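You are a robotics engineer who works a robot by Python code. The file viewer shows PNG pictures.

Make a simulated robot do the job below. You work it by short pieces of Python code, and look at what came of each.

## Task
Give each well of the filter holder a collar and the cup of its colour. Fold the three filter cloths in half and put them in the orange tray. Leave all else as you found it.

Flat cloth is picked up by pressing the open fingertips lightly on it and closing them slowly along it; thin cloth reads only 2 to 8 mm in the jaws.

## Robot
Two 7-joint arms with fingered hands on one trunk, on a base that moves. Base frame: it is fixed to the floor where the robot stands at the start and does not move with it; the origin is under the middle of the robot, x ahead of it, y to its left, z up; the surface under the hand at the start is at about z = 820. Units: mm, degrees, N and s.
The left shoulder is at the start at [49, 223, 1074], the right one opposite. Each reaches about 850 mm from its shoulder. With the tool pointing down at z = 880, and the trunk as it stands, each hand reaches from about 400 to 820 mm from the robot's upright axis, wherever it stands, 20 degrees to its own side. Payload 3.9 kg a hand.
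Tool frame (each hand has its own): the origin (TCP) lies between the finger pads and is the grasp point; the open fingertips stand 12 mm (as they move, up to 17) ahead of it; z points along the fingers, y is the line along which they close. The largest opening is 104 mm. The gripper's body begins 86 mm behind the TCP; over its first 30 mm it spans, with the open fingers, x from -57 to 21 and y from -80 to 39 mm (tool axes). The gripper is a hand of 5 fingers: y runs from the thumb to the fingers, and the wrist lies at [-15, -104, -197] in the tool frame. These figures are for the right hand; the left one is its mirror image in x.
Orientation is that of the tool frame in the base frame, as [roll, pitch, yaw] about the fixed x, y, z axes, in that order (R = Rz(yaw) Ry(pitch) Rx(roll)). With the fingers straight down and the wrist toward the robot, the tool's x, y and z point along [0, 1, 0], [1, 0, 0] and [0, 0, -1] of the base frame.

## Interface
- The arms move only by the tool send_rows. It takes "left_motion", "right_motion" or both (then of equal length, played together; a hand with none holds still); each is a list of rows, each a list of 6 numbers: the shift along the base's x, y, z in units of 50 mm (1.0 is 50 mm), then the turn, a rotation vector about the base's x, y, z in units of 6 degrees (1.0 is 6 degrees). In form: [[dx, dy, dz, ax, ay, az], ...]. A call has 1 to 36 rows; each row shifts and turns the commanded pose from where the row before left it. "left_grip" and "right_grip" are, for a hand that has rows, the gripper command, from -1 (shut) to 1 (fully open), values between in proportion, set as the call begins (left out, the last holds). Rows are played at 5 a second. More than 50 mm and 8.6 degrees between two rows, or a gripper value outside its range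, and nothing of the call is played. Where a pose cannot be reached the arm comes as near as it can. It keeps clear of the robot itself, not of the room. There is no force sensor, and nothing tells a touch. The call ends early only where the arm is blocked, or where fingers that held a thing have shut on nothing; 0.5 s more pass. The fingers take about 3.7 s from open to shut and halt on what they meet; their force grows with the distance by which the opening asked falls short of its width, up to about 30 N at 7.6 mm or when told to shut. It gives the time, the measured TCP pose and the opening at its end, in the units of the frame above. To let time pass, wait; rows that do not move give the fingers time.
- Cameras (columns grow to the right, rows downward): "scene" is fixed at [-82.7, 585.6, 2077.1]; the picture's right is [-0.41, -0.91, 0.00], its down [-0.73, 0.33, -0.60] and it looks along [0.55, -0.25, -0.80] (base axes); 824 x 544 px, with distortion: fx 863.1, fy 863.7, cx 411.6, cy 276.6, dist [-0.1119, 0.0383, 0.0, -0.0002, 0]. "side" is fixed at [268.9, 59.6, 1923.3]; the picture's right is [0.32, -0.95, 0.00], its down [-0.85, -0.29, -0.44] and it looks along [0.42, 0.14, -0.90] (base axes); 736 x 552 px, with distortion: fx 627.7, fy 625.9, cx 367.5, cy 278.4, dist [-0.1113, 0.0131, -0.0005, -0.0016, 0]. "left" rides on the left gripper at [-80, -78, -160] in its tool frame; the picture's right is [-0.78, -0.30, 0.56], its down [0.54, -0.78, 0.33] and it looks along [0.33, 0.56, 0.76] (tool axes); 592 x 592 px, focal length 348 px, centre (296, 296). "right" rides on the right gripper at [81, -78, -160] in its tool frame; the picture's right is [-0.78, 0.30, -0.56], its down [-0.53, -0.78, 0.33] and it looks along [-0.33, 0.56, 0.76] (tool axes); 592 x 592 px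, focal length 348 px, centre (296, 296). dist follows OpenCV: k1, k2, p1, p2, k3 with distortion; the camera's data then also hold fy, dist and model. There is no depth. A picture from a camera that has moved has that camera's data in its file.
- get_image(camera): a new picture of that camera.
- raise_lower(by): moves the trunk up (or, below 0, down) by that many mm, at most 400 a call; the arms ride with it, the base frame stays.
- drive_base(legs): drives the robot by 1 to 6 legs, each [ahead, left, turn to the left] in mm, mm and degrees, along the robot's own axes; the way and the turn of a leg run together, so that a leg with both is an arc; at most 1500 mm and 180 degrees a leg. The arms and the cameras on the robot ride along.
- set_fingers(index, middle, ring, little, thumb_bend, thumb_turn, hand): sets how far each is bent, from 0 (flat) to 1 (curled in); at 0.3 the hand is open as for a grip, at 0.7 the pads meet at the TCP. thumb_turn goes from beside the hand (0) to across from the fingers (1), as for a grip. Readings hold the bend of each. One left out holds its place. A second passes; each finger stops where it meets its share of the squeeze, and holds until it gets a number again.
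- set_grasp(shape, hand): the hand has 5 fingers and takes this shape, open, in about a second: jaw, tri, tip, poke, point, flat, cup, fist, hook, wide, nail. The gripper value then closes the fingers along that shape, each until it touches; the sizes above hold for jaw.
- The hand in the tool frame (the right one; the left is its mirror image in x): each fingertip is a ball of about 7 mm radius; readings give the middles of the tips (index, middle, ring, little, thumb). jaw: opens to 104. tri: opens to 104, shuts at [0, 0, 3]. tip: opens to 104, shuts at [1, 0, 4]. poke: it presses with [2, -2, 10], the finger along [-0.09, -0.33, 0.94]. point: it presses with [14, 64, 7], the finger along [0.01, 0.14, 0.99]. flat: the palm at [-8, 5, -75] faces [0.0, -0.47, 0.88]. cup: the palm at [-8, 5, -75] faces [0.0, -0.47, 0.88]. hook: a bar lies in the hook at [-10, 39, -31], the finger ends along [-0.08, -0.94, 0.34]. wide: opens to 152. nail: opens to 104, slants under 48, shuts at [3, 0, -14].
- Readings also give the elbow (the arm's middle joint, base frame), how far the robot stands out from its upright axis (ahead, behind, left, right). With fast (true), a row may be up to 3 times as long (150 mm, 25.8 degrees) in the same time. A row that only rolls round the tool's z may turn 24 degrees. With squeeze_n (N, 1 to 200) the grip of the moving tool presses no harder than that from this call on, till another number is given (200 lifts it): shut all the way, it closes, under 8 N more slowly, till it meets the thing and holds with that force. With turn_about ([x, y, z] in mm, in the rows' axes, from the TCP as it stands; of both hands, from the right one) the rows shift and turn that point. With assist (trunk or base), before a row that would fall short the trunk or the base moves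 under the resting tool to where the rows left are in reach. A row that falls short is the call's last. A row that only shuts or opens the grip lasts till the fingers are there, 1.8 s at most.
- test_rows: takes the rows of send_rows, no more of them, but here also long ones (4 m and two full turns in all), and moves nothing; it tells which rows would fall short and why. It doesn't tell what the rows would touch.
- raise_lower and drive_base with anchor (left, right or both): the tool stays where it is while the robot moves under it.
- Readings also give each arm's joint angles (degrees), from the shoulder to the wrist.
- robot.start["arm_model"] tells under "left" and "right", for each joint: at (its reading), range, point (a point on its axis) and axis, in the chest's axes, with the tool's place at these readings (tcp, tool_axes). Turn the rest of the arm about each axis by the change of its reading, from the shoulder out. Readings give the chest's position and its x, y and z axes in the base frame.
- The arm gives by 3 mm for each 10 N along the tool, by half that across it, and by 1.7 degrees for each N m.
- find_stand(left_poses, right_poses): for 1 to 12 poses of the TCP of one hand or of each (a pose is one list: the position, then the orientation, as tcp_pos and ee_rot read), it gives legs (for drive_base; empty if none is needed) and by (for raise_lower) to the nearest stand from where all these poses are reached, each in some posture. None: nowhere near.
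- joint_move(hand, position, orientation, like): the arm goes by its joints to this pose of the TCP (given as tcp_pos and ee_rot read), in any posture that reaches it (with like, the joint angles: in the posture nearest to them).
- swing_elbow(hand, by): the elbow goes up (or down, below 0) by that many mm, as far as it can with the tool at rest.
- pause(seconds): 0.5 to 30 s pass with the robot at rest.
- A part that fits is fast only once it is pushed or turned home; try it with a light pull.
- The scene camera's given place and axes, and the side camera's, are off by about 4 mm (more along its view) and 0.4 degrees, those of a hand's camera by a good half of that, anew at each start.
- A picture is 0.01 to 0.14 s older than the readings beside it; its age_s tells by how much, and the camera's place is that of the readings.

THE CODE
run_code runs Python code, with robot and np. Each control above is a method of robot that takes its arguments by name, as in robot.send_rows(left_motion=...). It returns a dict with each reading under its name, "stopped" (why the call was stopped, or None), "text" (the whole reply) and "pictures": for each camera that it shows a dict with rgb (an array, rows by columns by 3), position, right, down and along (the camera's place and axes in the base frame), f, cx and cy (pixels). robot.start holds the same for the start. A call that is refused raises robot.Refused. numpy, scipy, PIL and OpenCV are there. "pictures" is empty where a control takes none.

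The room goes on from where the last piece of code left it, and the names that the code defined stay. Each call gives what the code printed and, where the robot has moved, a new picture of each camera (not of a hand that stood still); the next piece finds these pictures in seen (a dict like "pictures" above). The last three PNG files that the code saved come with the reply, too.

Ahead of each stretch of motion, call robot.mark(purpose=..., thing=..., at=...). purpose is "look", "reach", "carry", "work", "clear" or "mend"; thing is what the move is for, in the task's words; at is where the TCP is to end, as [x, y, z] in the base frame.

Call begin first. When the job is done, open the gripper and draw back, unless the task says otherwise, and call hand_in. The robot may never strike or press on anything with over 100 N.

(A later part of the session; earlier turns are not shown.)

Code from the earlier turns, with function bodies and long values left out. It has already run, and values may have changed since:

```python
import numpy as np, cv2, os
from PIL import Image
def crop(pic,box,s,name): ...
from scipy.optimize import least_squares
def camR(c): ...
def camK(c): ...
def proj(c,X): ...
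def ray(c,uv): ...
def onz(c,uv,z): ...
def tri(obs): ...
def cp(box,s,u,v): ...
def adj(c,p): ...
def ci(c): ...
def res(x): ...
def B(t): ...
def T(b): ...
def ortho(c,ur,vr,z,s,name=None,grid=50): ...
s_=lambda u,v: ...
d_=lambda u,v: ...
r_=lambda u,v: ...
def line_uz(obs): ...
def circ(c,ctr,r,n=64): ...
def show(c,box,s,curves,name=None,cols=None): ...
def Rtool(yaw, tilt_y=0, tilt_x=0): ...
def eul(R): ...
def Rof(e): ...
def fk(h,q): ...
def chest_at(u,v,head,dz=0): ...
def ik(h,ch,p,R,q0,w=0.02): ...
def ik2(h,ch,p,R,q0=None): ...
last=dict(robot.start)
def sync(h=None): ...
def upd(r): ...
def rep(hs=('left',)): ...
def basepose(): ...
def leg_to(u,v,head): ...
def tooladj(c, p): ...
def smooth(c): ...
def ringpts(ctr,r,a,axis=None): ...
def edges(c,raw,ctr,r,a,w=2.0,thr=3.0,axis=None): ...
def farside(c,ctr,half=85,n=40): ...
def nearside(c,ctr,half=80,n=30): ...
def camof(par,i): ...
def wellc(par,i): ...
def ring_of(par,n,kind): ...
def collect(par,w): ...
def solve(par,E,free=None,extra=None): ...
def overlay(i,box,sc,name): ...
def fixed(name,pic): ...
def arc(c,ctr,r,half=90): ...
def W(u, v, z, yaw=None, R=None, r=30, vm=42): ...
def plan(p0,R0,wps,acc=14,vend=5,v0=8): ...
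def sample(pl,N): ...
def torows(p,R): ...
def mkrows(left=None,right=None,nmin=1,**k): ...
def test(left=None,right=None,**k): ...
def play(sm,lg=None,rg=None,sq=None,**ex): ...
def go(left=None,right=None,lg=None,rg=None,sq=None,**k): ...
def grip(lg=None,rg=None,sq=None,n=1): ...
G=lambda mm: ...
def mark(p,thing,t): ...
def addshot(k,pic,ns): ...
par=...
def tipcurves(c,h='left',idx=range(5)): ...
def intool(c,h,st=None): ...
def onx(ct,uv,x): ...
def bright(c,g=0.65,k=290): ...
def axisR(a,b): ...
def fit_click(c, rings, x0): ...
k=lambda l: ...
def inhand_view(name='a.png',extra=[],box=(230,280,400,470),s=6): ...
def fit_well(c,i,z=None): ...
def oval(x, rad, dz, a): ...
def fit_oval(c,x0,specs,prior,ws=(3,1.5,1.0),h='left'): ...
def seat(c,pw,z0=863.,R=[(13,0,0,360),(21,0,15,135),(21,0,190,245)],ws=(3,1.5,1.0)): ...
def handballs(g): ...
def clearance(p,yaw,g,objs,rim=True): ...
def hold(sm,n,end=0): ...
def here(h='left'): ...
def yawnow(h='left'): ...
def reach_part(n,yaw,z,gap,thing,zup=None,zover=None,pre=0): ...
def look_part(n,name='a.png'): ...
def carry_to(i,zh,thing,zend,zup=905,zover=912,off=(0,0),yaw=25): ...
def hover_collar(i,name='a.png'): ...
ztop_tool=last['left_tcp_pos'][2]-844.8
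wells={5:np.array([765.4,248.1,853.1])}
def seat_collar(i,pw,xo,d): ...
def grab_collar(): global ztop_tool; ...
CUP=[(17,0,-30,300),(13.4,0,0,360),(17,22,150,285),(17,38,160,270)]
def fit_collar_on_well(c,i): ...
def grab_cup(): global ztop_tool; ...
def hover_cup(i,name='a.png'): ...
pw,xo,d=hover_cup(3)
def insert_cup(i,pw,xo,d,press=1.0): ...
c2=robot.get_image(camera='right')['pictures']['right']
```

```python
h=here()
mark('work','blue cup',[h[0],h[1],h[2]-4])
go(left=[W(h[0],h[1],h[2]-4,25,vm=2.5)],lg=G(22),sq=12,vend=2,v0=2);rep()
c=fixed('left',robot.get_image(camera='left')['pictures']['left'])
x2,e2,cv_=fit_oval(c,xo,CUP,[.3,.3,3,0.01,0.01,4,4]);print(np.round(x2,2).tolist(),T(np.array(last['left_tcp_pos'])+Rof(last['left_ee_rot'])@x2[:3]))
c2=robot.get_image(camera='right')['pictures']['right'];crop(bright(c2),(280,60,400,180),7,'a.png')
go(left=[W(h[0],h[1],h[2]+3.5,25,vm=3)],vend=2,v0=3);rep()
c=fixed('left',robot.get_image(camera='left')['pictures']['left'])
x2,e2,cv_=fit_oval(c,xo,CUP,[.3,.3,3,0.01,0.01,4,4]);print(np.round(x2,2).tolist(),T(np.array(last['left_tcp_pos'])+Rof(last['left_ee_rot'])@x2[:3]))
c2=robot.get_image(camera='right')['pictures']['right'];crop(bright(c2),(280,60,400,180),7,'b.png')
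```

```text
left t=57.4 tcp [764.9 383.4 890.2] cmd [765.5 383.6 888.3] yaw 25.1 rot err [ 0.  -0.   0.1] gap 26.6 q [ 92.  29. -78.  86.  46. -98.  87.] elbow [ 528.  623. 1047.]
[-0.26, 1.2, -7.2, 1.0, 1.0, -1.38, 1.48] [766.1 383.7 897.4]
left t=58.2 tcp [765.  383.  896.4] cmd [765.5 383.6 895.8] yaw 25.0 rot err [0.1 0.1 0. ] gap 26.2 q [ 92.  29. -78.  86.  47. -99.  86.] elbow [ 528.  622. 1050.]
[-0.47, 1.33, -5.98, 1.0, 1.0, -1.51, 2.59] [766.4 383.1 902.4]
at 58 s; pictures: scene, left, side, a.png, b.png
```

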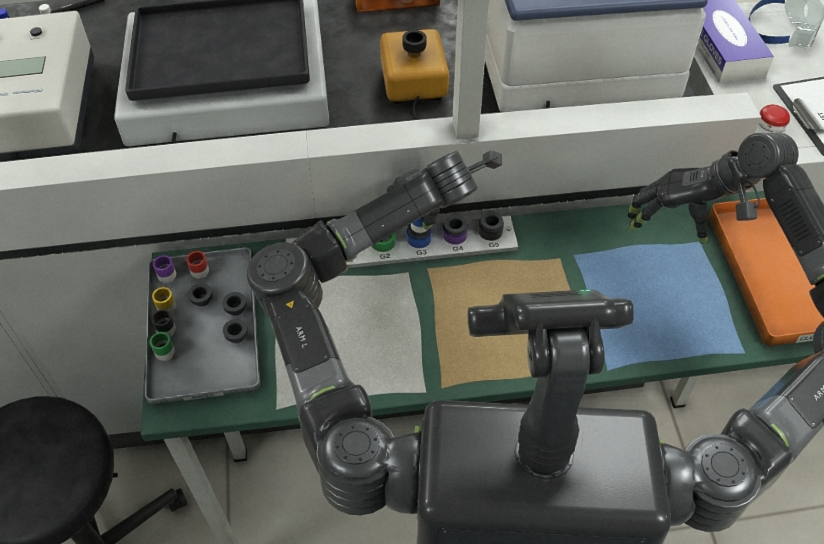

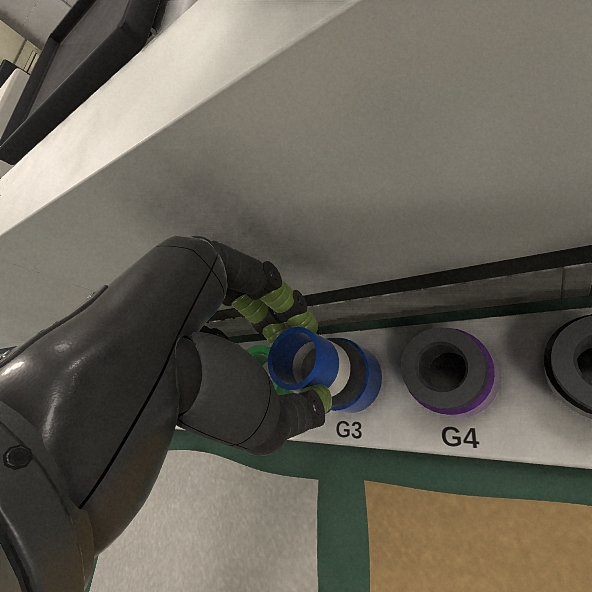

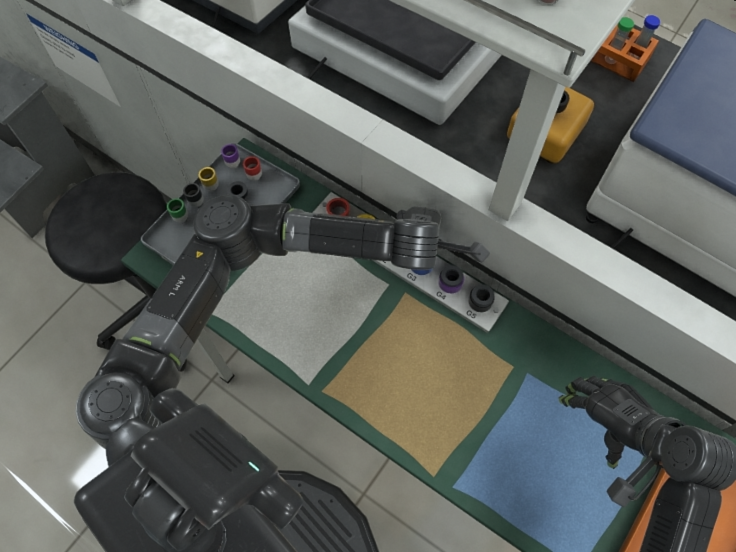

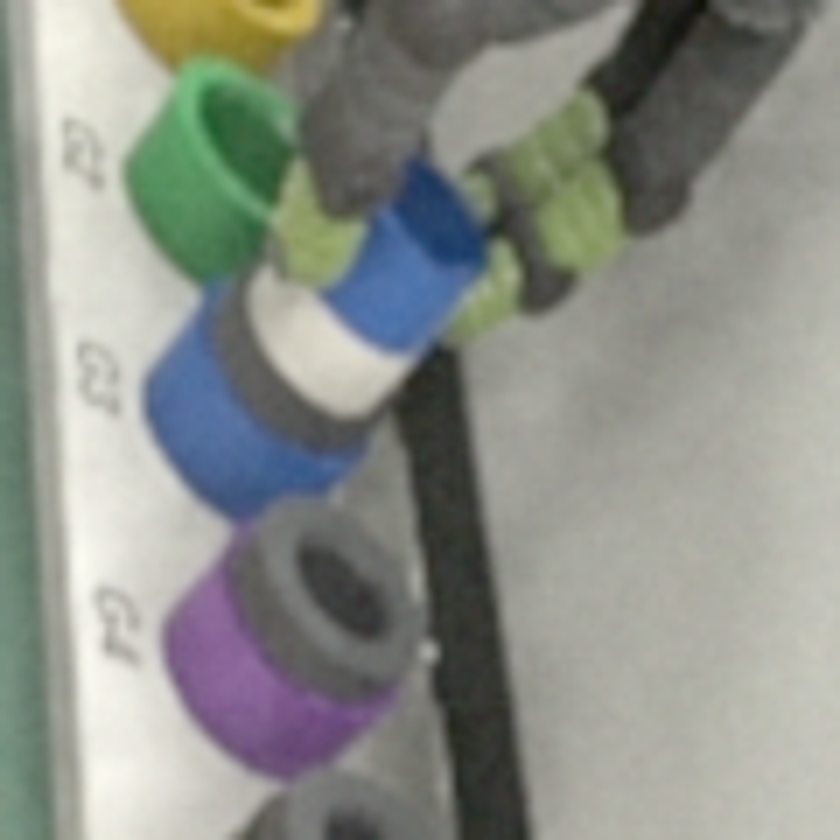

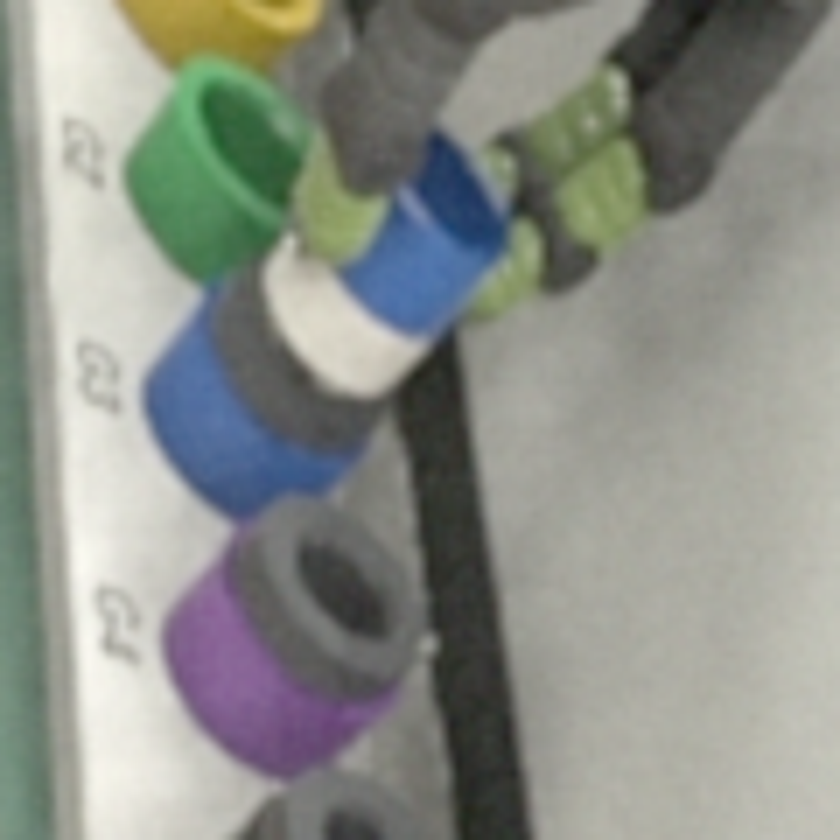

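```python
mark('carry','blue cup',[h[0],h[1],892.3])
go(left=[W(h[0],h[1],892.3,25,vm=3)],vend=2,v0=3);rep()
def release_cup(i,thing):
    mark('clear',thing,here());grip(lg=G(46))
    c=fixed('left',robot.get_image(camera='left')['pictures']['left'])
    Rt=Rof(last['left_ee_rot']);pt=np.array(last['left_tcp_pos'])
    x0=np.r_[Rt.T@(B([*wells[i][:2],900.5])-pt),1,1,0,0]
    x2,e2,cv_=fit_oval(c,x0,CUP,[2,2,2,0.01,0.01,3,3]);print('released: top',T(pt+Rt@x2[:3]),'tilt',x2[5:],'err %.2f'%e2)
    show(bright(c),(245,300,405,440),5,cv_,'b.png')
release_cup(3,'blue cup')
sync('left');reach_part('purple',22,864,46,'purple cup',zup=930,zover=912);look_part('purple');
```

```text
left t=58.9 tcp [765.2 383.3 892.8] cmd [765.5 383.6 892.3] yaw 25.0 rot err [0.1 0.1 0. ] gap 26.2 q [ 92.  29. -78.  86.  47. -98.  87.] elbow [ 528.  623. 1048.]
released: top [765.4 383.1 903.1] tilt [ 0.8 -2.2] err 0.22
left t=65.5 tcp [740.2 851.7 864.1] cmd [740.  852.3 864. ] yaw 21.9 rot err [-0.3  0.1 -0.1] gap 45.6 q [ 81.  83. -72.  79.  68. -59.  35.] elbow [ 334.  848. 1062.]
at 65 s; pictures: scene, left, side, b.png, a.png
```

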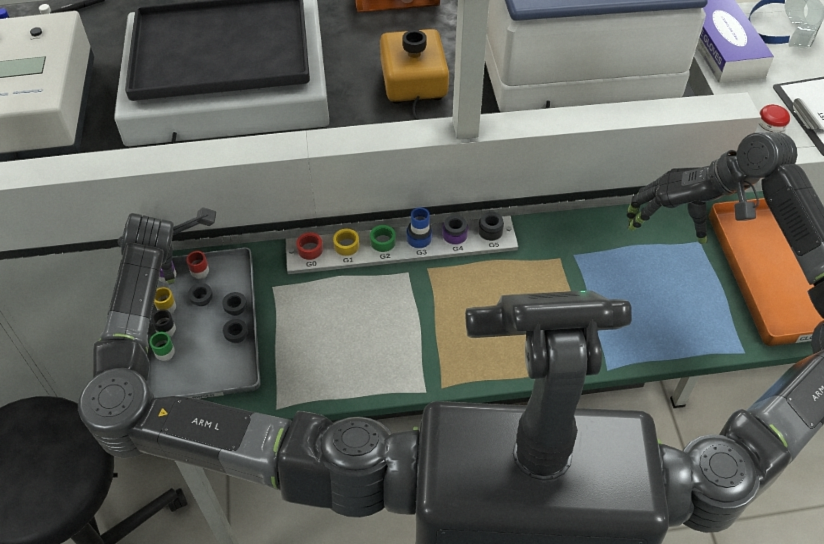

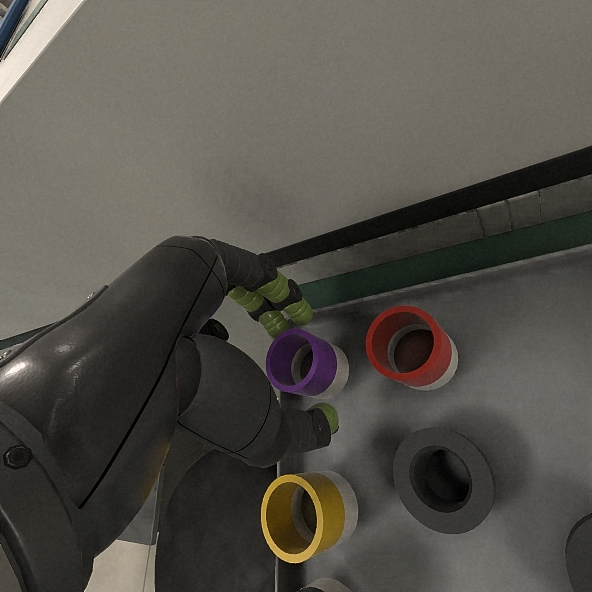

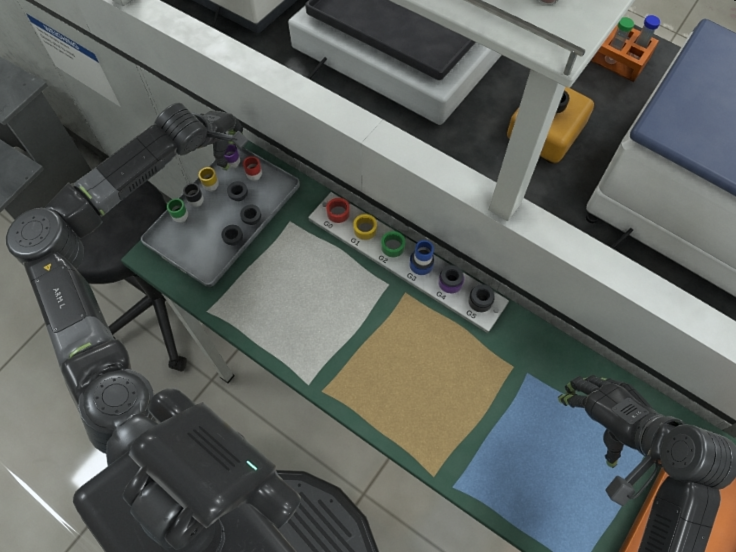

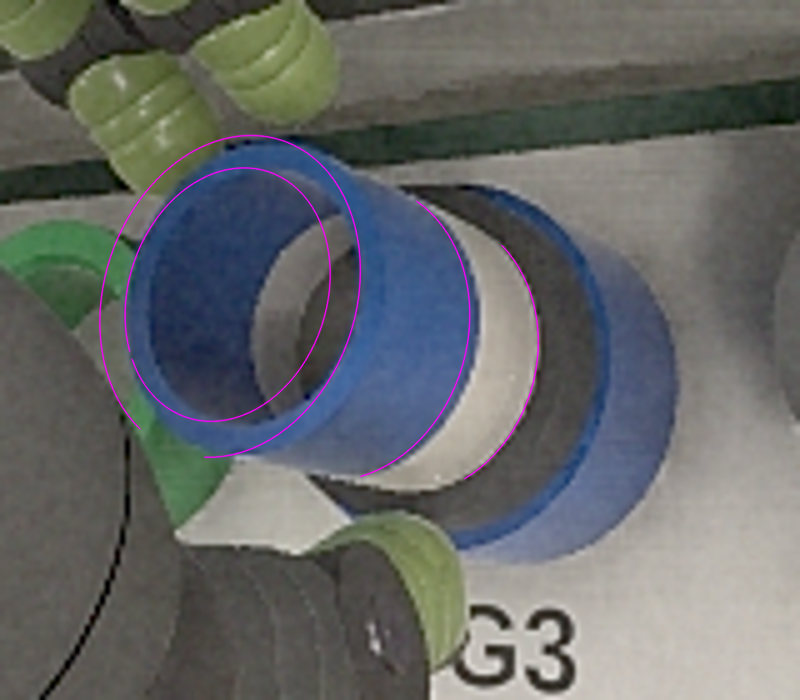

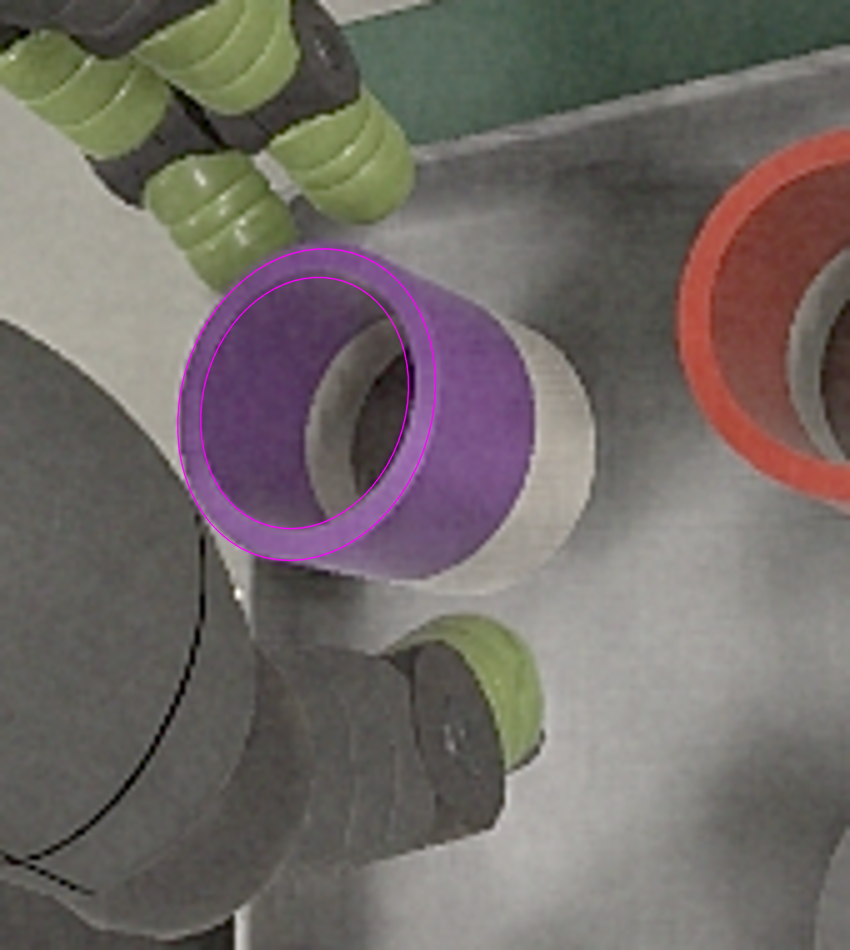

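```python
def check_stack(i,zs=(898.,),name='a.png',cams=('right','side','scene')):
    ims=[]
    for k in cams:
        c=fixed(k,robot.get_image(camera=k)['pictures'][k]); w=wells[i]
        ctr=proj(c,B([w[0],w[1],868]))[0]; hw={'right':36,'side':22,'scene':26}[k]
        box=tuple(int(t) for t in (ctr[0]-hw,ctr[1]-hw,ctr[0]-hw+2*hw,ctr[1]-hw+2*hw));box=(box[0],box[1],box[0]+2*hw,box[1]+2*hw)
        cs=[arc(c,B([w[0],w[1],830.7]),23.1),arc(c,B([w[0],w[1],853.1]),21)]
        for z in zs: cs+=[circ(c,B([w[0],w[1],z]),17),arc(c,B([w[0],w[1],z-22]),17),arc(c,B([w[0],w[1],z-38]),17)]
        ims.append(cv2.resize(show(bright(c),box,500/(2*hw),cs),(500,500)))
    Image.fromarray(np.hstack(ims)).save(name)
check_stack(3,(901,),'a.png');check_stack(3,(898,),'b.png')
```

```text
at 65 s; pictures: a.png, b.png
```

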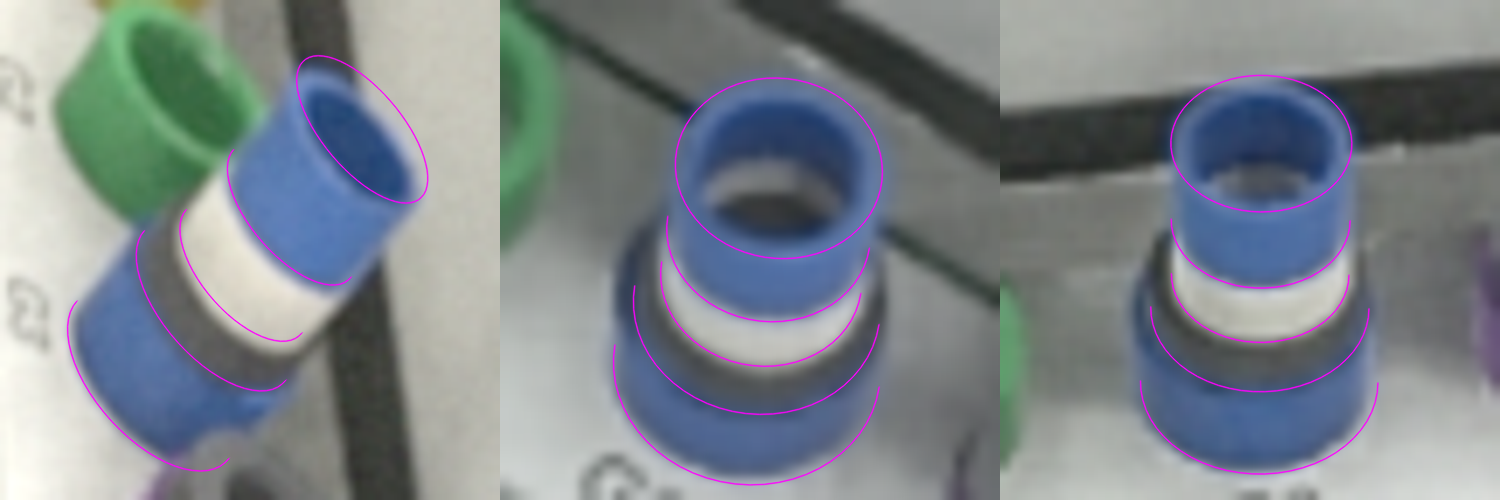

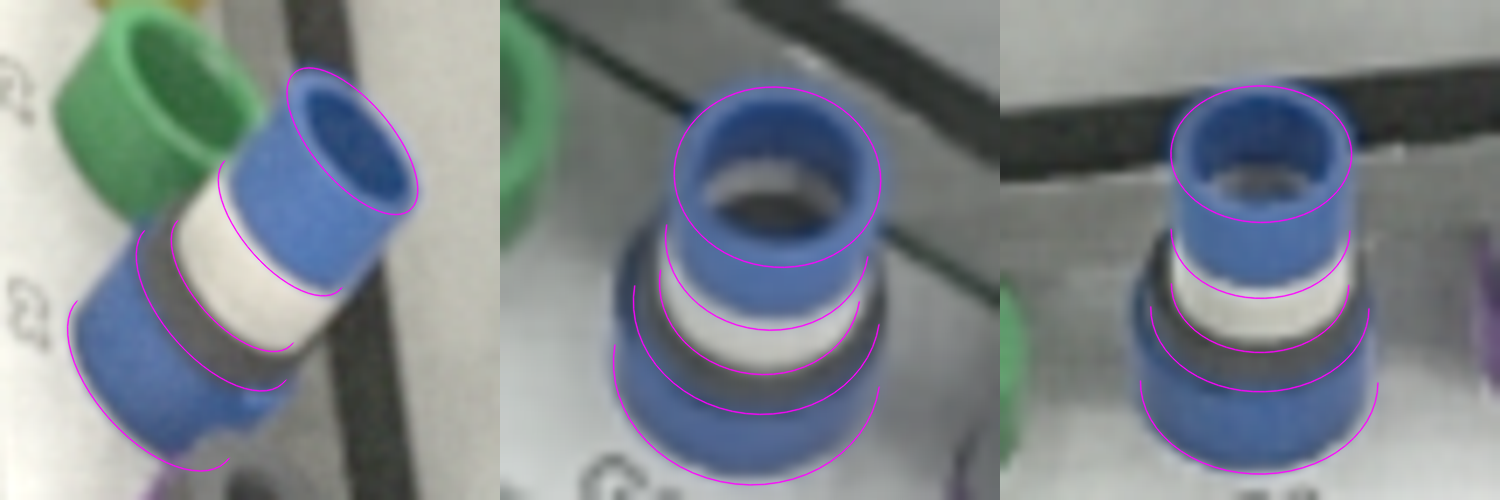

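```python
grab_cup()
carry_to(4,911,'purple cup',892,zup=938,zover=962,off=(-0.3,-0.5))
pw,xo,d=hover_cup(4)
```

```text
gap 25.4 [[-8.7, 19.2, 3.6], [9.2, 19.9, 4.3], [24.9, -7.0, -59.7], [36.1, -7.7, -66.6], [0.3, -22.0, 2.3]]
Traceback (most recent call last):
  File "code40", line 2, in <module>
    grab_cup()
    ~~~~~~~~^^
  File "code35", line 17, in grab_cup
    assert 27<last['left_finger_gap']<36
           ^^^^^^^^^^^^^^^^^^^^^^^^^^^^^
AssertionError
at 67 s; pictures: scene, left, side
```

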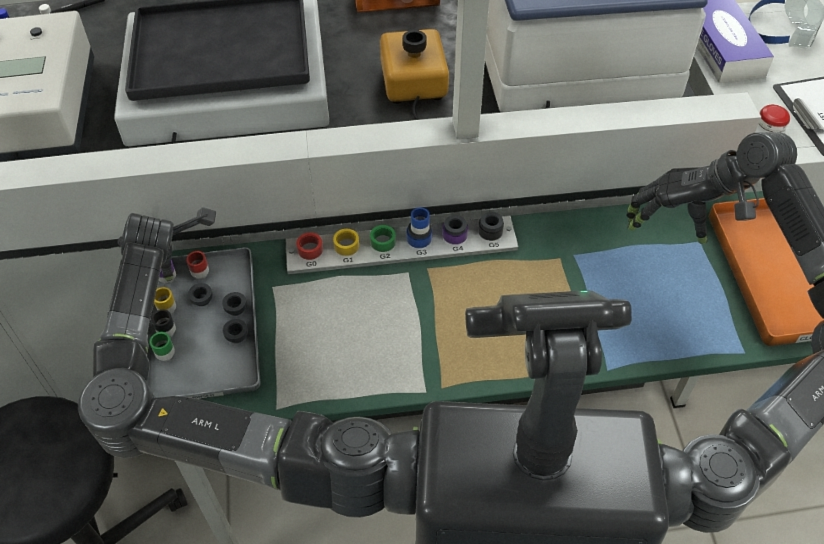

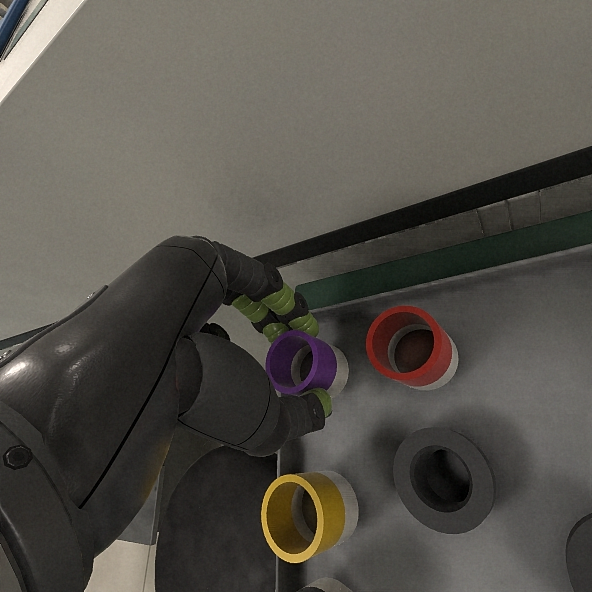

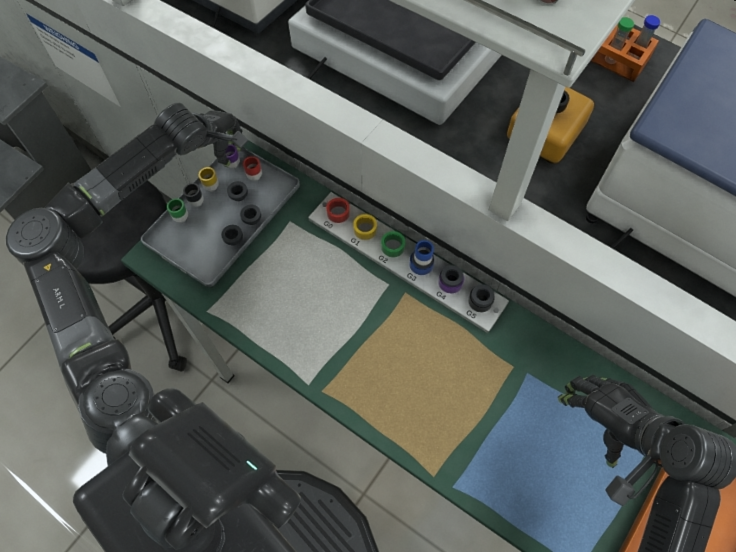

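```python
def grab_cup():
    global ztop_tool
    grip(lg=G(26),sq=6);print('gap',last['left_finger_gap'],last['left_fingertips'])
    ztop_tool=last['left_tcp_pos'][2]-872.4
    assert 23<last['left_finger_gap']<36
carry_to(4,911,'purple cup',892,zup=938,zover=962,off=(-0.3,-0.5))
pw,xo,d=hover_cup(4)
```

```text
left t=72.4 tcp [765.9 315.3 910.3] cmd [765.6 316.  911. ] yaw 25.1 rot err [ 0.  -0.2  0.1] gap 26.7 q [  94.   17.  -78.   76.   46. -101.   88.] elbow [ 538.  558. 1058.]
collar [765.7 316.8 863.1] (well [765.6 316.  853.1] ) err 0.16 n=72 | cup [1.54, -0.85, -7.89, 1.0, 1.0, -1.26, -0.58] err 0.30 | bottom [765.8 316.4 868.2] shift [-0.1  0.4]
at 72 s; pictures: scene, left, side, a.png
```

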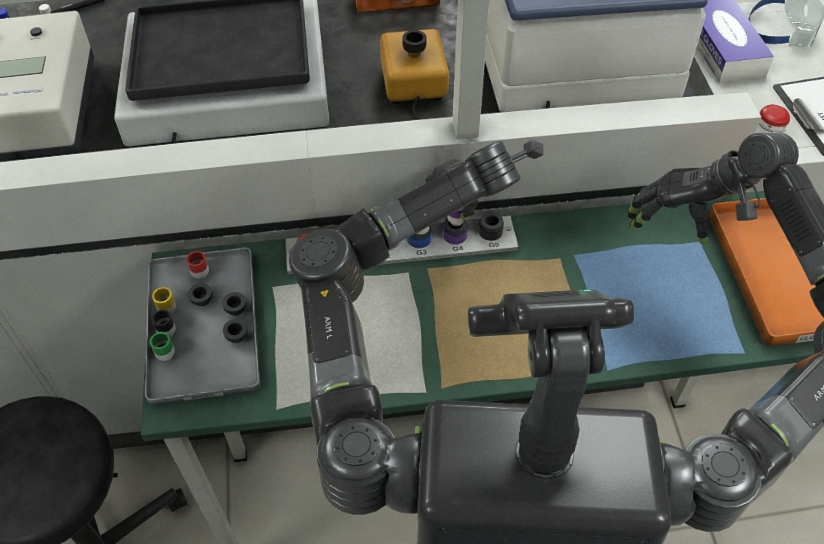

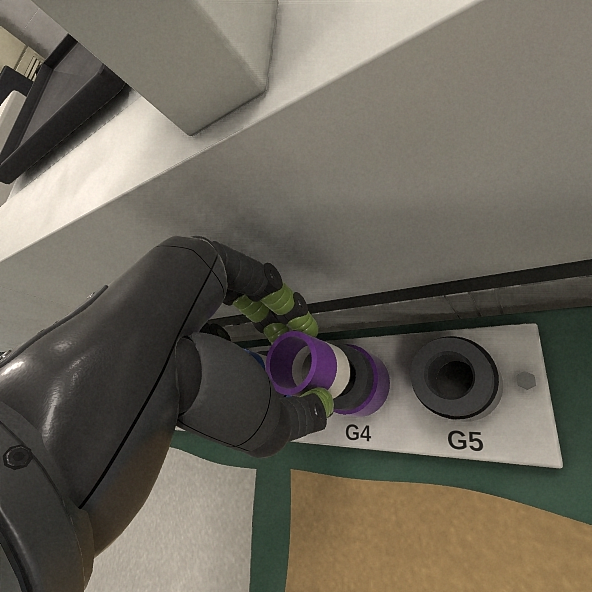

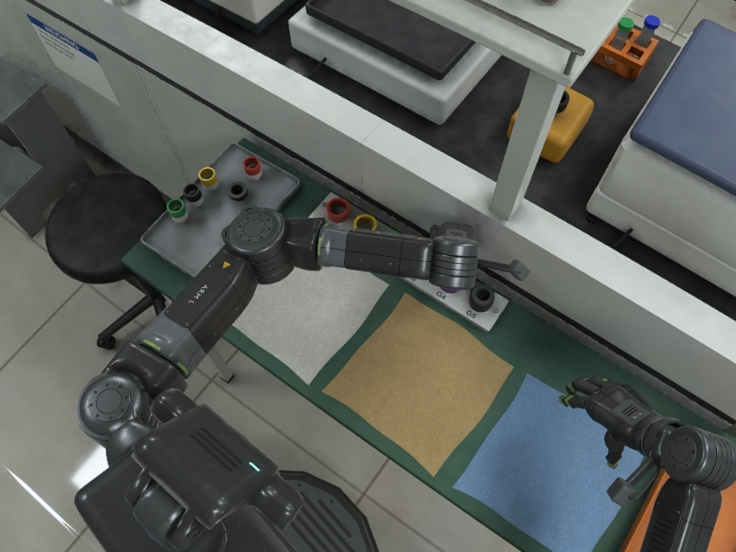

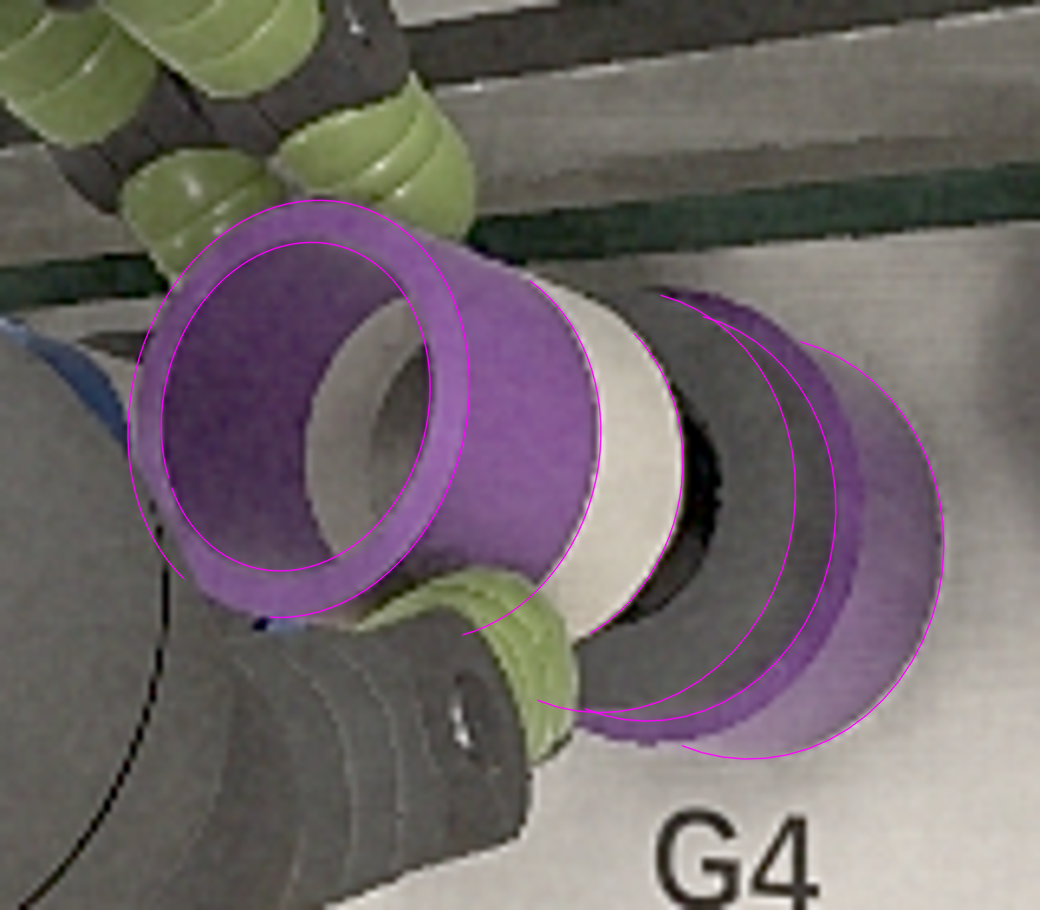

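```python
def seat_cup(i,pw,xo,d,thing):
    assert np.linalg.norm(d)<5
    sync('left');h=here();zt=899.7+xo[2]-0.8
    go(left=[W(h[0]+d[0],h[1]+d[1],h[2]-4,25,vm=7,r=2),W(h[0]+d[0],h[1]+d[1],zt,25,vm=7)],vend=3,v0=6);rep()
    c=fixed('left',robot.get_image(camera='left')['pictures']['left'])
    x2,e2,cv_=fit_oval(c,xo,CUP,[.5,.5,3,0.01,0.01,4,4])
    top=T(np.array(last['left_tcp_pos'])+Rof(last['left_ee_rot'])@x2[:3])
    print('cup',np.round(x2,2).tolist(),'err %.2f'%e2,'top',top)
    show(bright(c),(245,300,405,440),5,cv_,'b.png')
    assert top[2]<902.5 and last['left_tcp_pos'][2]-zt<2.5
    mark('clear',thing,here());grip(lg=G(46))
seat_cup(4,pw,xo,d,'purple cup')
objs={n:(par[n],17,872.5) for n in ['red','yellow','black','green']};objs.update({n:(par[n],21,845) for n in ['c0','c1','c3']})
for n in ['c3','c1','green','yellow','c0','red','black']:
    o=objs.pop(n);z=845.5 if n[0]=='c' else 864;g=49 if n[0]=='c' else 45
    print(n,' '.join('%d:%.0f(%s)'%(y,*clearance([*par[n],z],y,g,objs)) for y in range(-10,71,10)))
```

```text
left t=73.5 tcp [765.8 315.6 890.9] cmd [765.7 315.7 891. ] yaw 25.1 rot err [ 0.  -0.2  0.1] gap 27.5 q [ 93.  18. -80.  77.  46. -99.  89.] elbow [ 538.  560. 1051.]
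cup [1.65, 0.0, -7.24, 1.0, 1.0, -1.09, 0.5] err 0.25 top [765.1 317.1 898.1]
c3 -10:-7(c1) 0:-5(c1) 10:-4(c1) 20:-4(c1) 30:-2(c1) 40:2(c1) 50:3(rim) 60:1(rim) 70:-1(rim)
c1 -10:14(rim) 0:19(rim) 10:16(c0) 20:10(c0) 30:4(c0) 40:-0(c0) 50:-2(c0) 60:-1(c0) 70:-0(rim)
green -10:-8(black) 0:-8(black) 10:-8(black) 20:-8(black) 30:-8(black) 40:-3(black) 50:3(black) 60:9(black) 70:14(black)
yellow -10:-9(black) 0:-9(black) 10:-9(black) 20:-7(black) 30:-2(black) 40:4(black) 50:10(black) 60:16(black) 70:18(rim)
c0 -10:-9(red) 0:-9(red) 10:-9(red) 20:-9(red) 30:-7(red) 40:-1(red) 50:6(red) 60:13(red) 70:20(red)
red -10:20(rim) 0:20(rim) 10:20(rim) 20:20(rim) 30:20(rim) 40:21(rim) 50:22(rim) 60:24(rim) 70:27(rim)
black -10:27(rim) 0:25(rim) 10:22(rim) 20:20(rim) 30:18(rim) 40:18(rim) 50:18(rim) 60:18(rim) 70:18(rim)
at 75 s; pictures: scene, left, side, b.png
```

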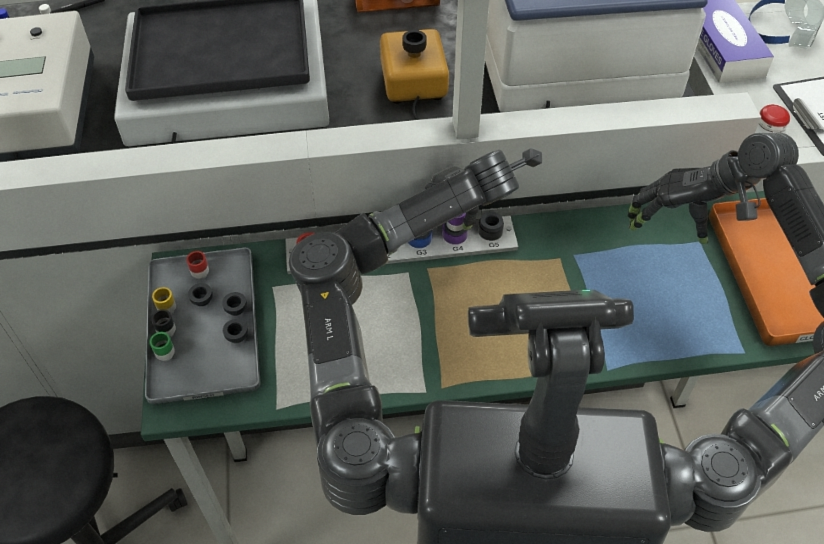

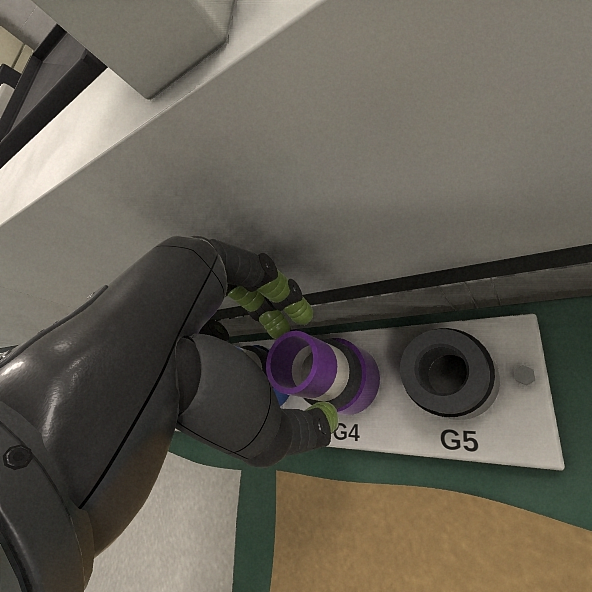

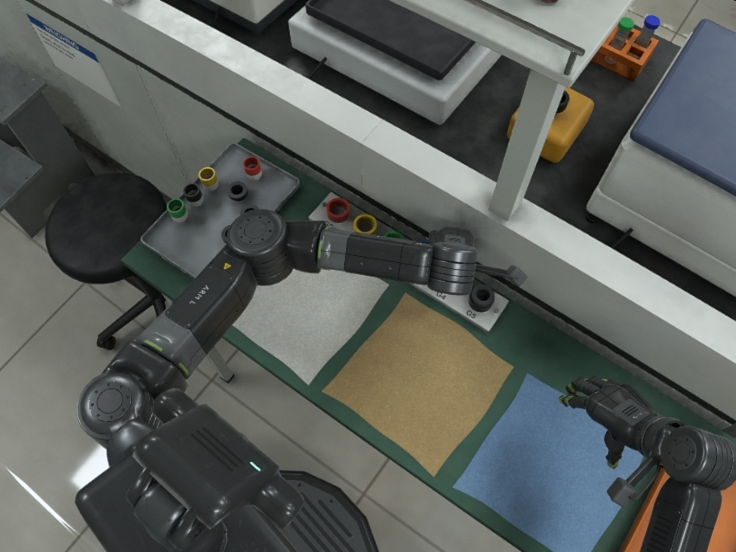

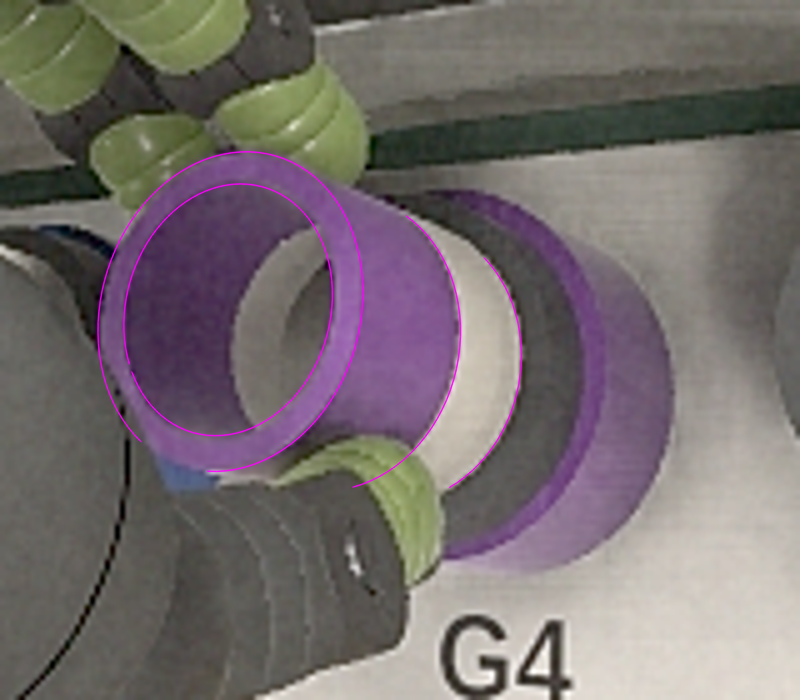

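```python
objs={n:(par[n],17,872.5) for n in ['red','yellow','black','green']};objs.update({n:(par[n],21,845) for n in ['c0','c3']})
cl={y:clearance([*par['c1'],845.5],y,49,objs) for y in range(18,38,2)};print(cl)
yb=max(cl,key=lambda y:cl[y][0]);assert cl[yb][0]>3
sync('left');reach_part('c1',yb,845.3,49,'collar',zup=940,zover=905);look_part('c1');
```

```text
{18: (np.float64(-1.486946804492125), 'c3'), 20: (np.float64(-0.7407557015141446), 'c3'), 22: (np.float64(0.0685841910599514), 'c3'), 24: (np.float64(0.9346301765703462), 'c3'), 26: (np.float64(1.8511885177677918), 'c3'), 28: (np.float64(2.812440566338438), 'c3'), 30: (np.float64(3.8005353843881355), 'c0'), 32: (np.float64(2.8193706916991452), 'c0'), 34: (np.float64(1.936806825819934), 'c0'), 36: (np.float64(1.1634786774766255), 'c0')}
left t=79.7 tcp [656.8 729.3 845.6] cmd [657.6 729.2 845.3] yaw 29.6 rot err [-0.4  0.2 -0.4] gap 47.4 q [ 75.  88. -73. 114.  52. -72.  74.] elbow [ 305.  858. 1069.]
at 80 s; pictures: scene, left, side, a.png
```

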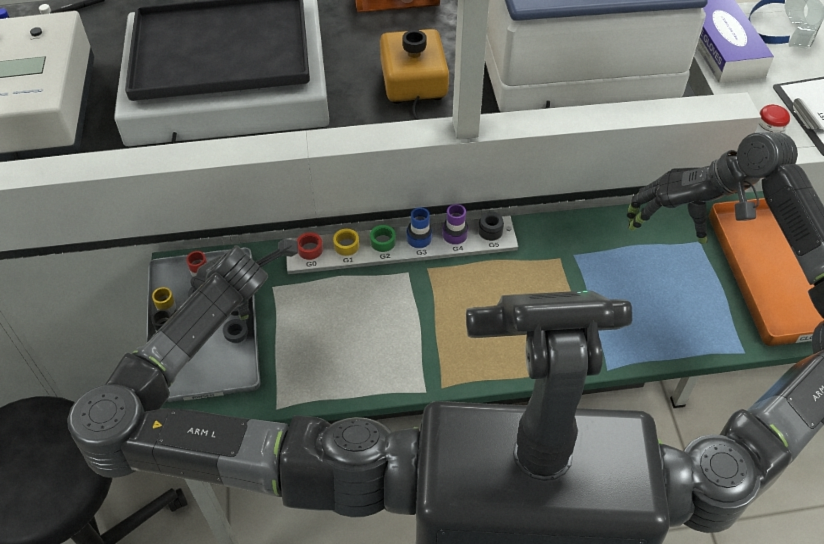

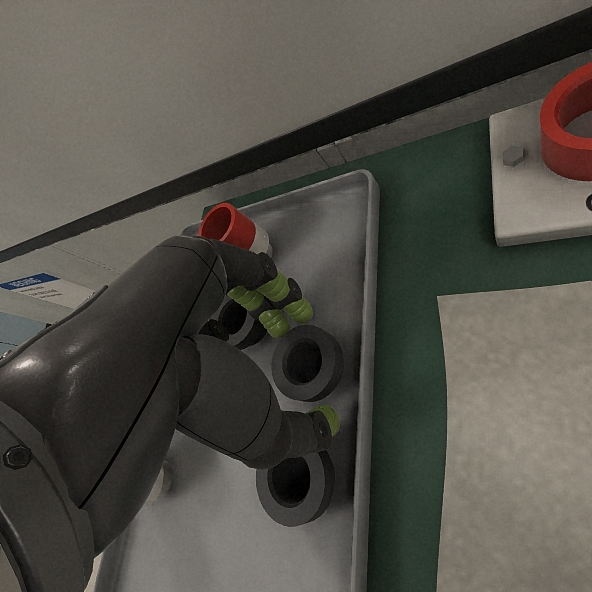

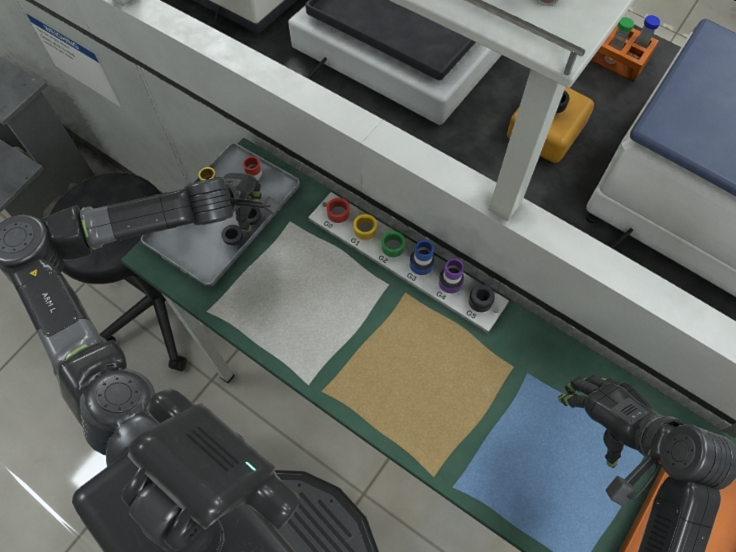

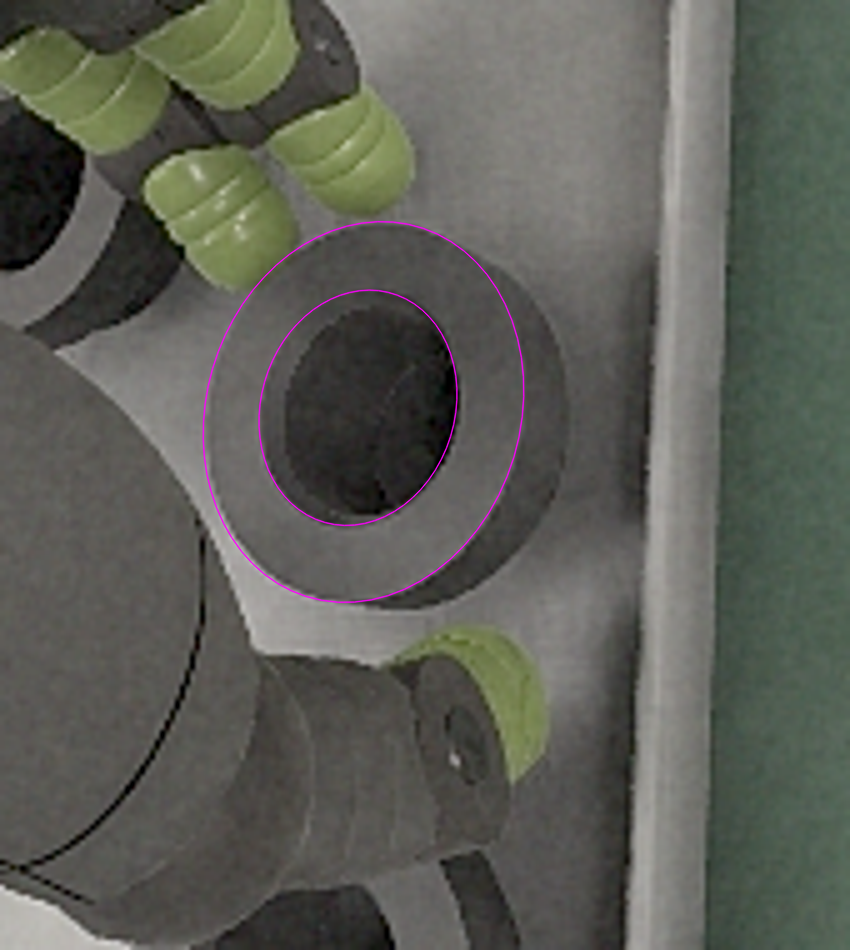

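```python
grab_collar()
carry_to(2,882,'collar',864.5,off=(1.0,-0.3),zup=900,zover=905)
pw,xo,d=hover_collar(2)
```

```text
gap 36.1
left t=84.8 tcp [766.4 452.  881.3] cmd [767.4 452.2 882. ] yaw 24.8 rot err [-0.4  0.1 -0.2] gap 33.9 q [ 89.  39. -77.  92.  47. -94.  83.] elbow [ 506.  681. 1040.]
well [766.5 452.  853.1] (model [766.4 452.5 853.1] ) err 0.19 n=78 | collar [-0.73, -1.41, 0.88, 0.97, 0.99, 0.89, 1.82] err 0.13 | shift [1.6 0.9]
at 85 s; pictures: scene, left, side, a.png
```

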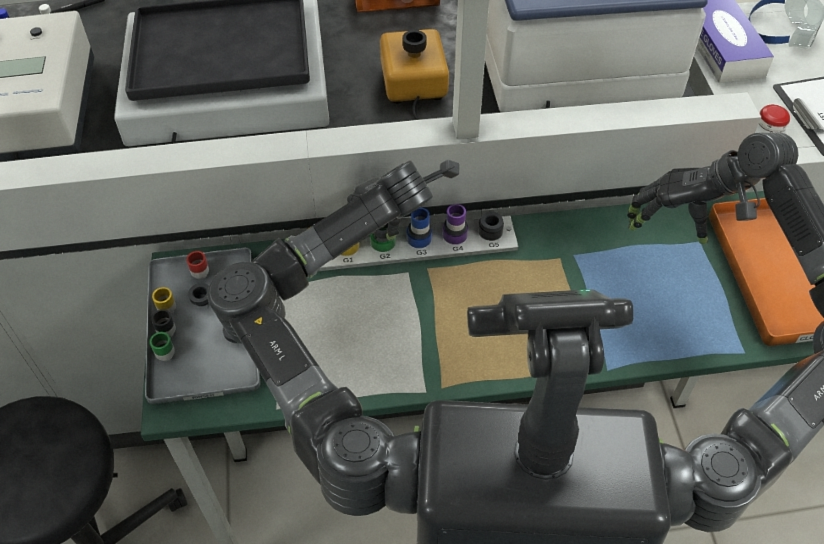

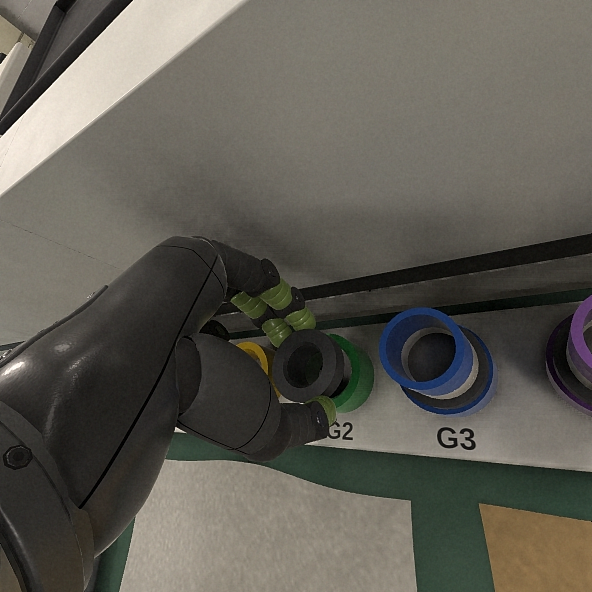

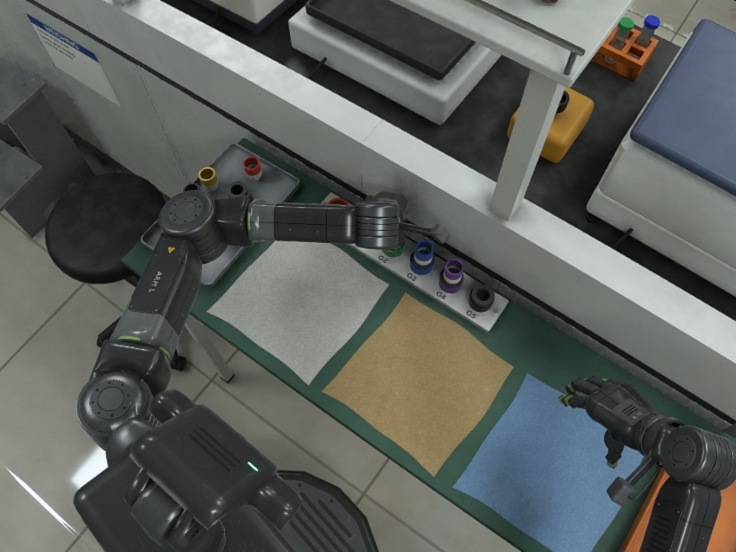

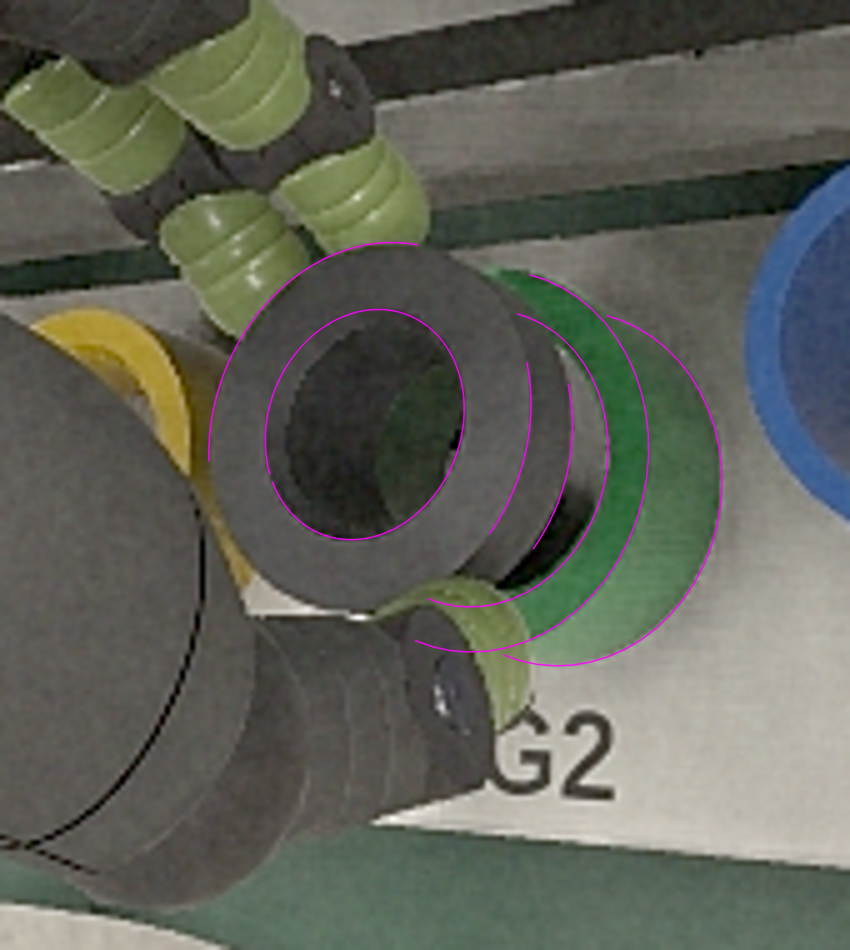

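```python
seat_collar(2,pw,xo,d)
sync('left');reach_part('c3',20,845.3,50,'collar',zup=900,zover=895);look_part('c3');
```

```text
left t=85.8 tcp [768.3 452.8 864. ] cmd [768.1 452.9 863.6] yaw 24.8 rot err [ 0.1  0.  -0.2] gap 33.9 q [ 88.  39. -77.  91.  45. -93.  84.] elbow [ 505.  679. 1032.]
left t=90.8 tcp [599.3 728.6 845.9] cmd [599.4 728.7 845.3] yaw 20.4 rot err [0.2 0.1 0.4] gap 49.6 q [ 81.  99. -81. 124.  54. -65.  68.] elbow [ 244.  869. 1088.]
at 91 s; pictures: scene, left, side, b.png, a.png
```

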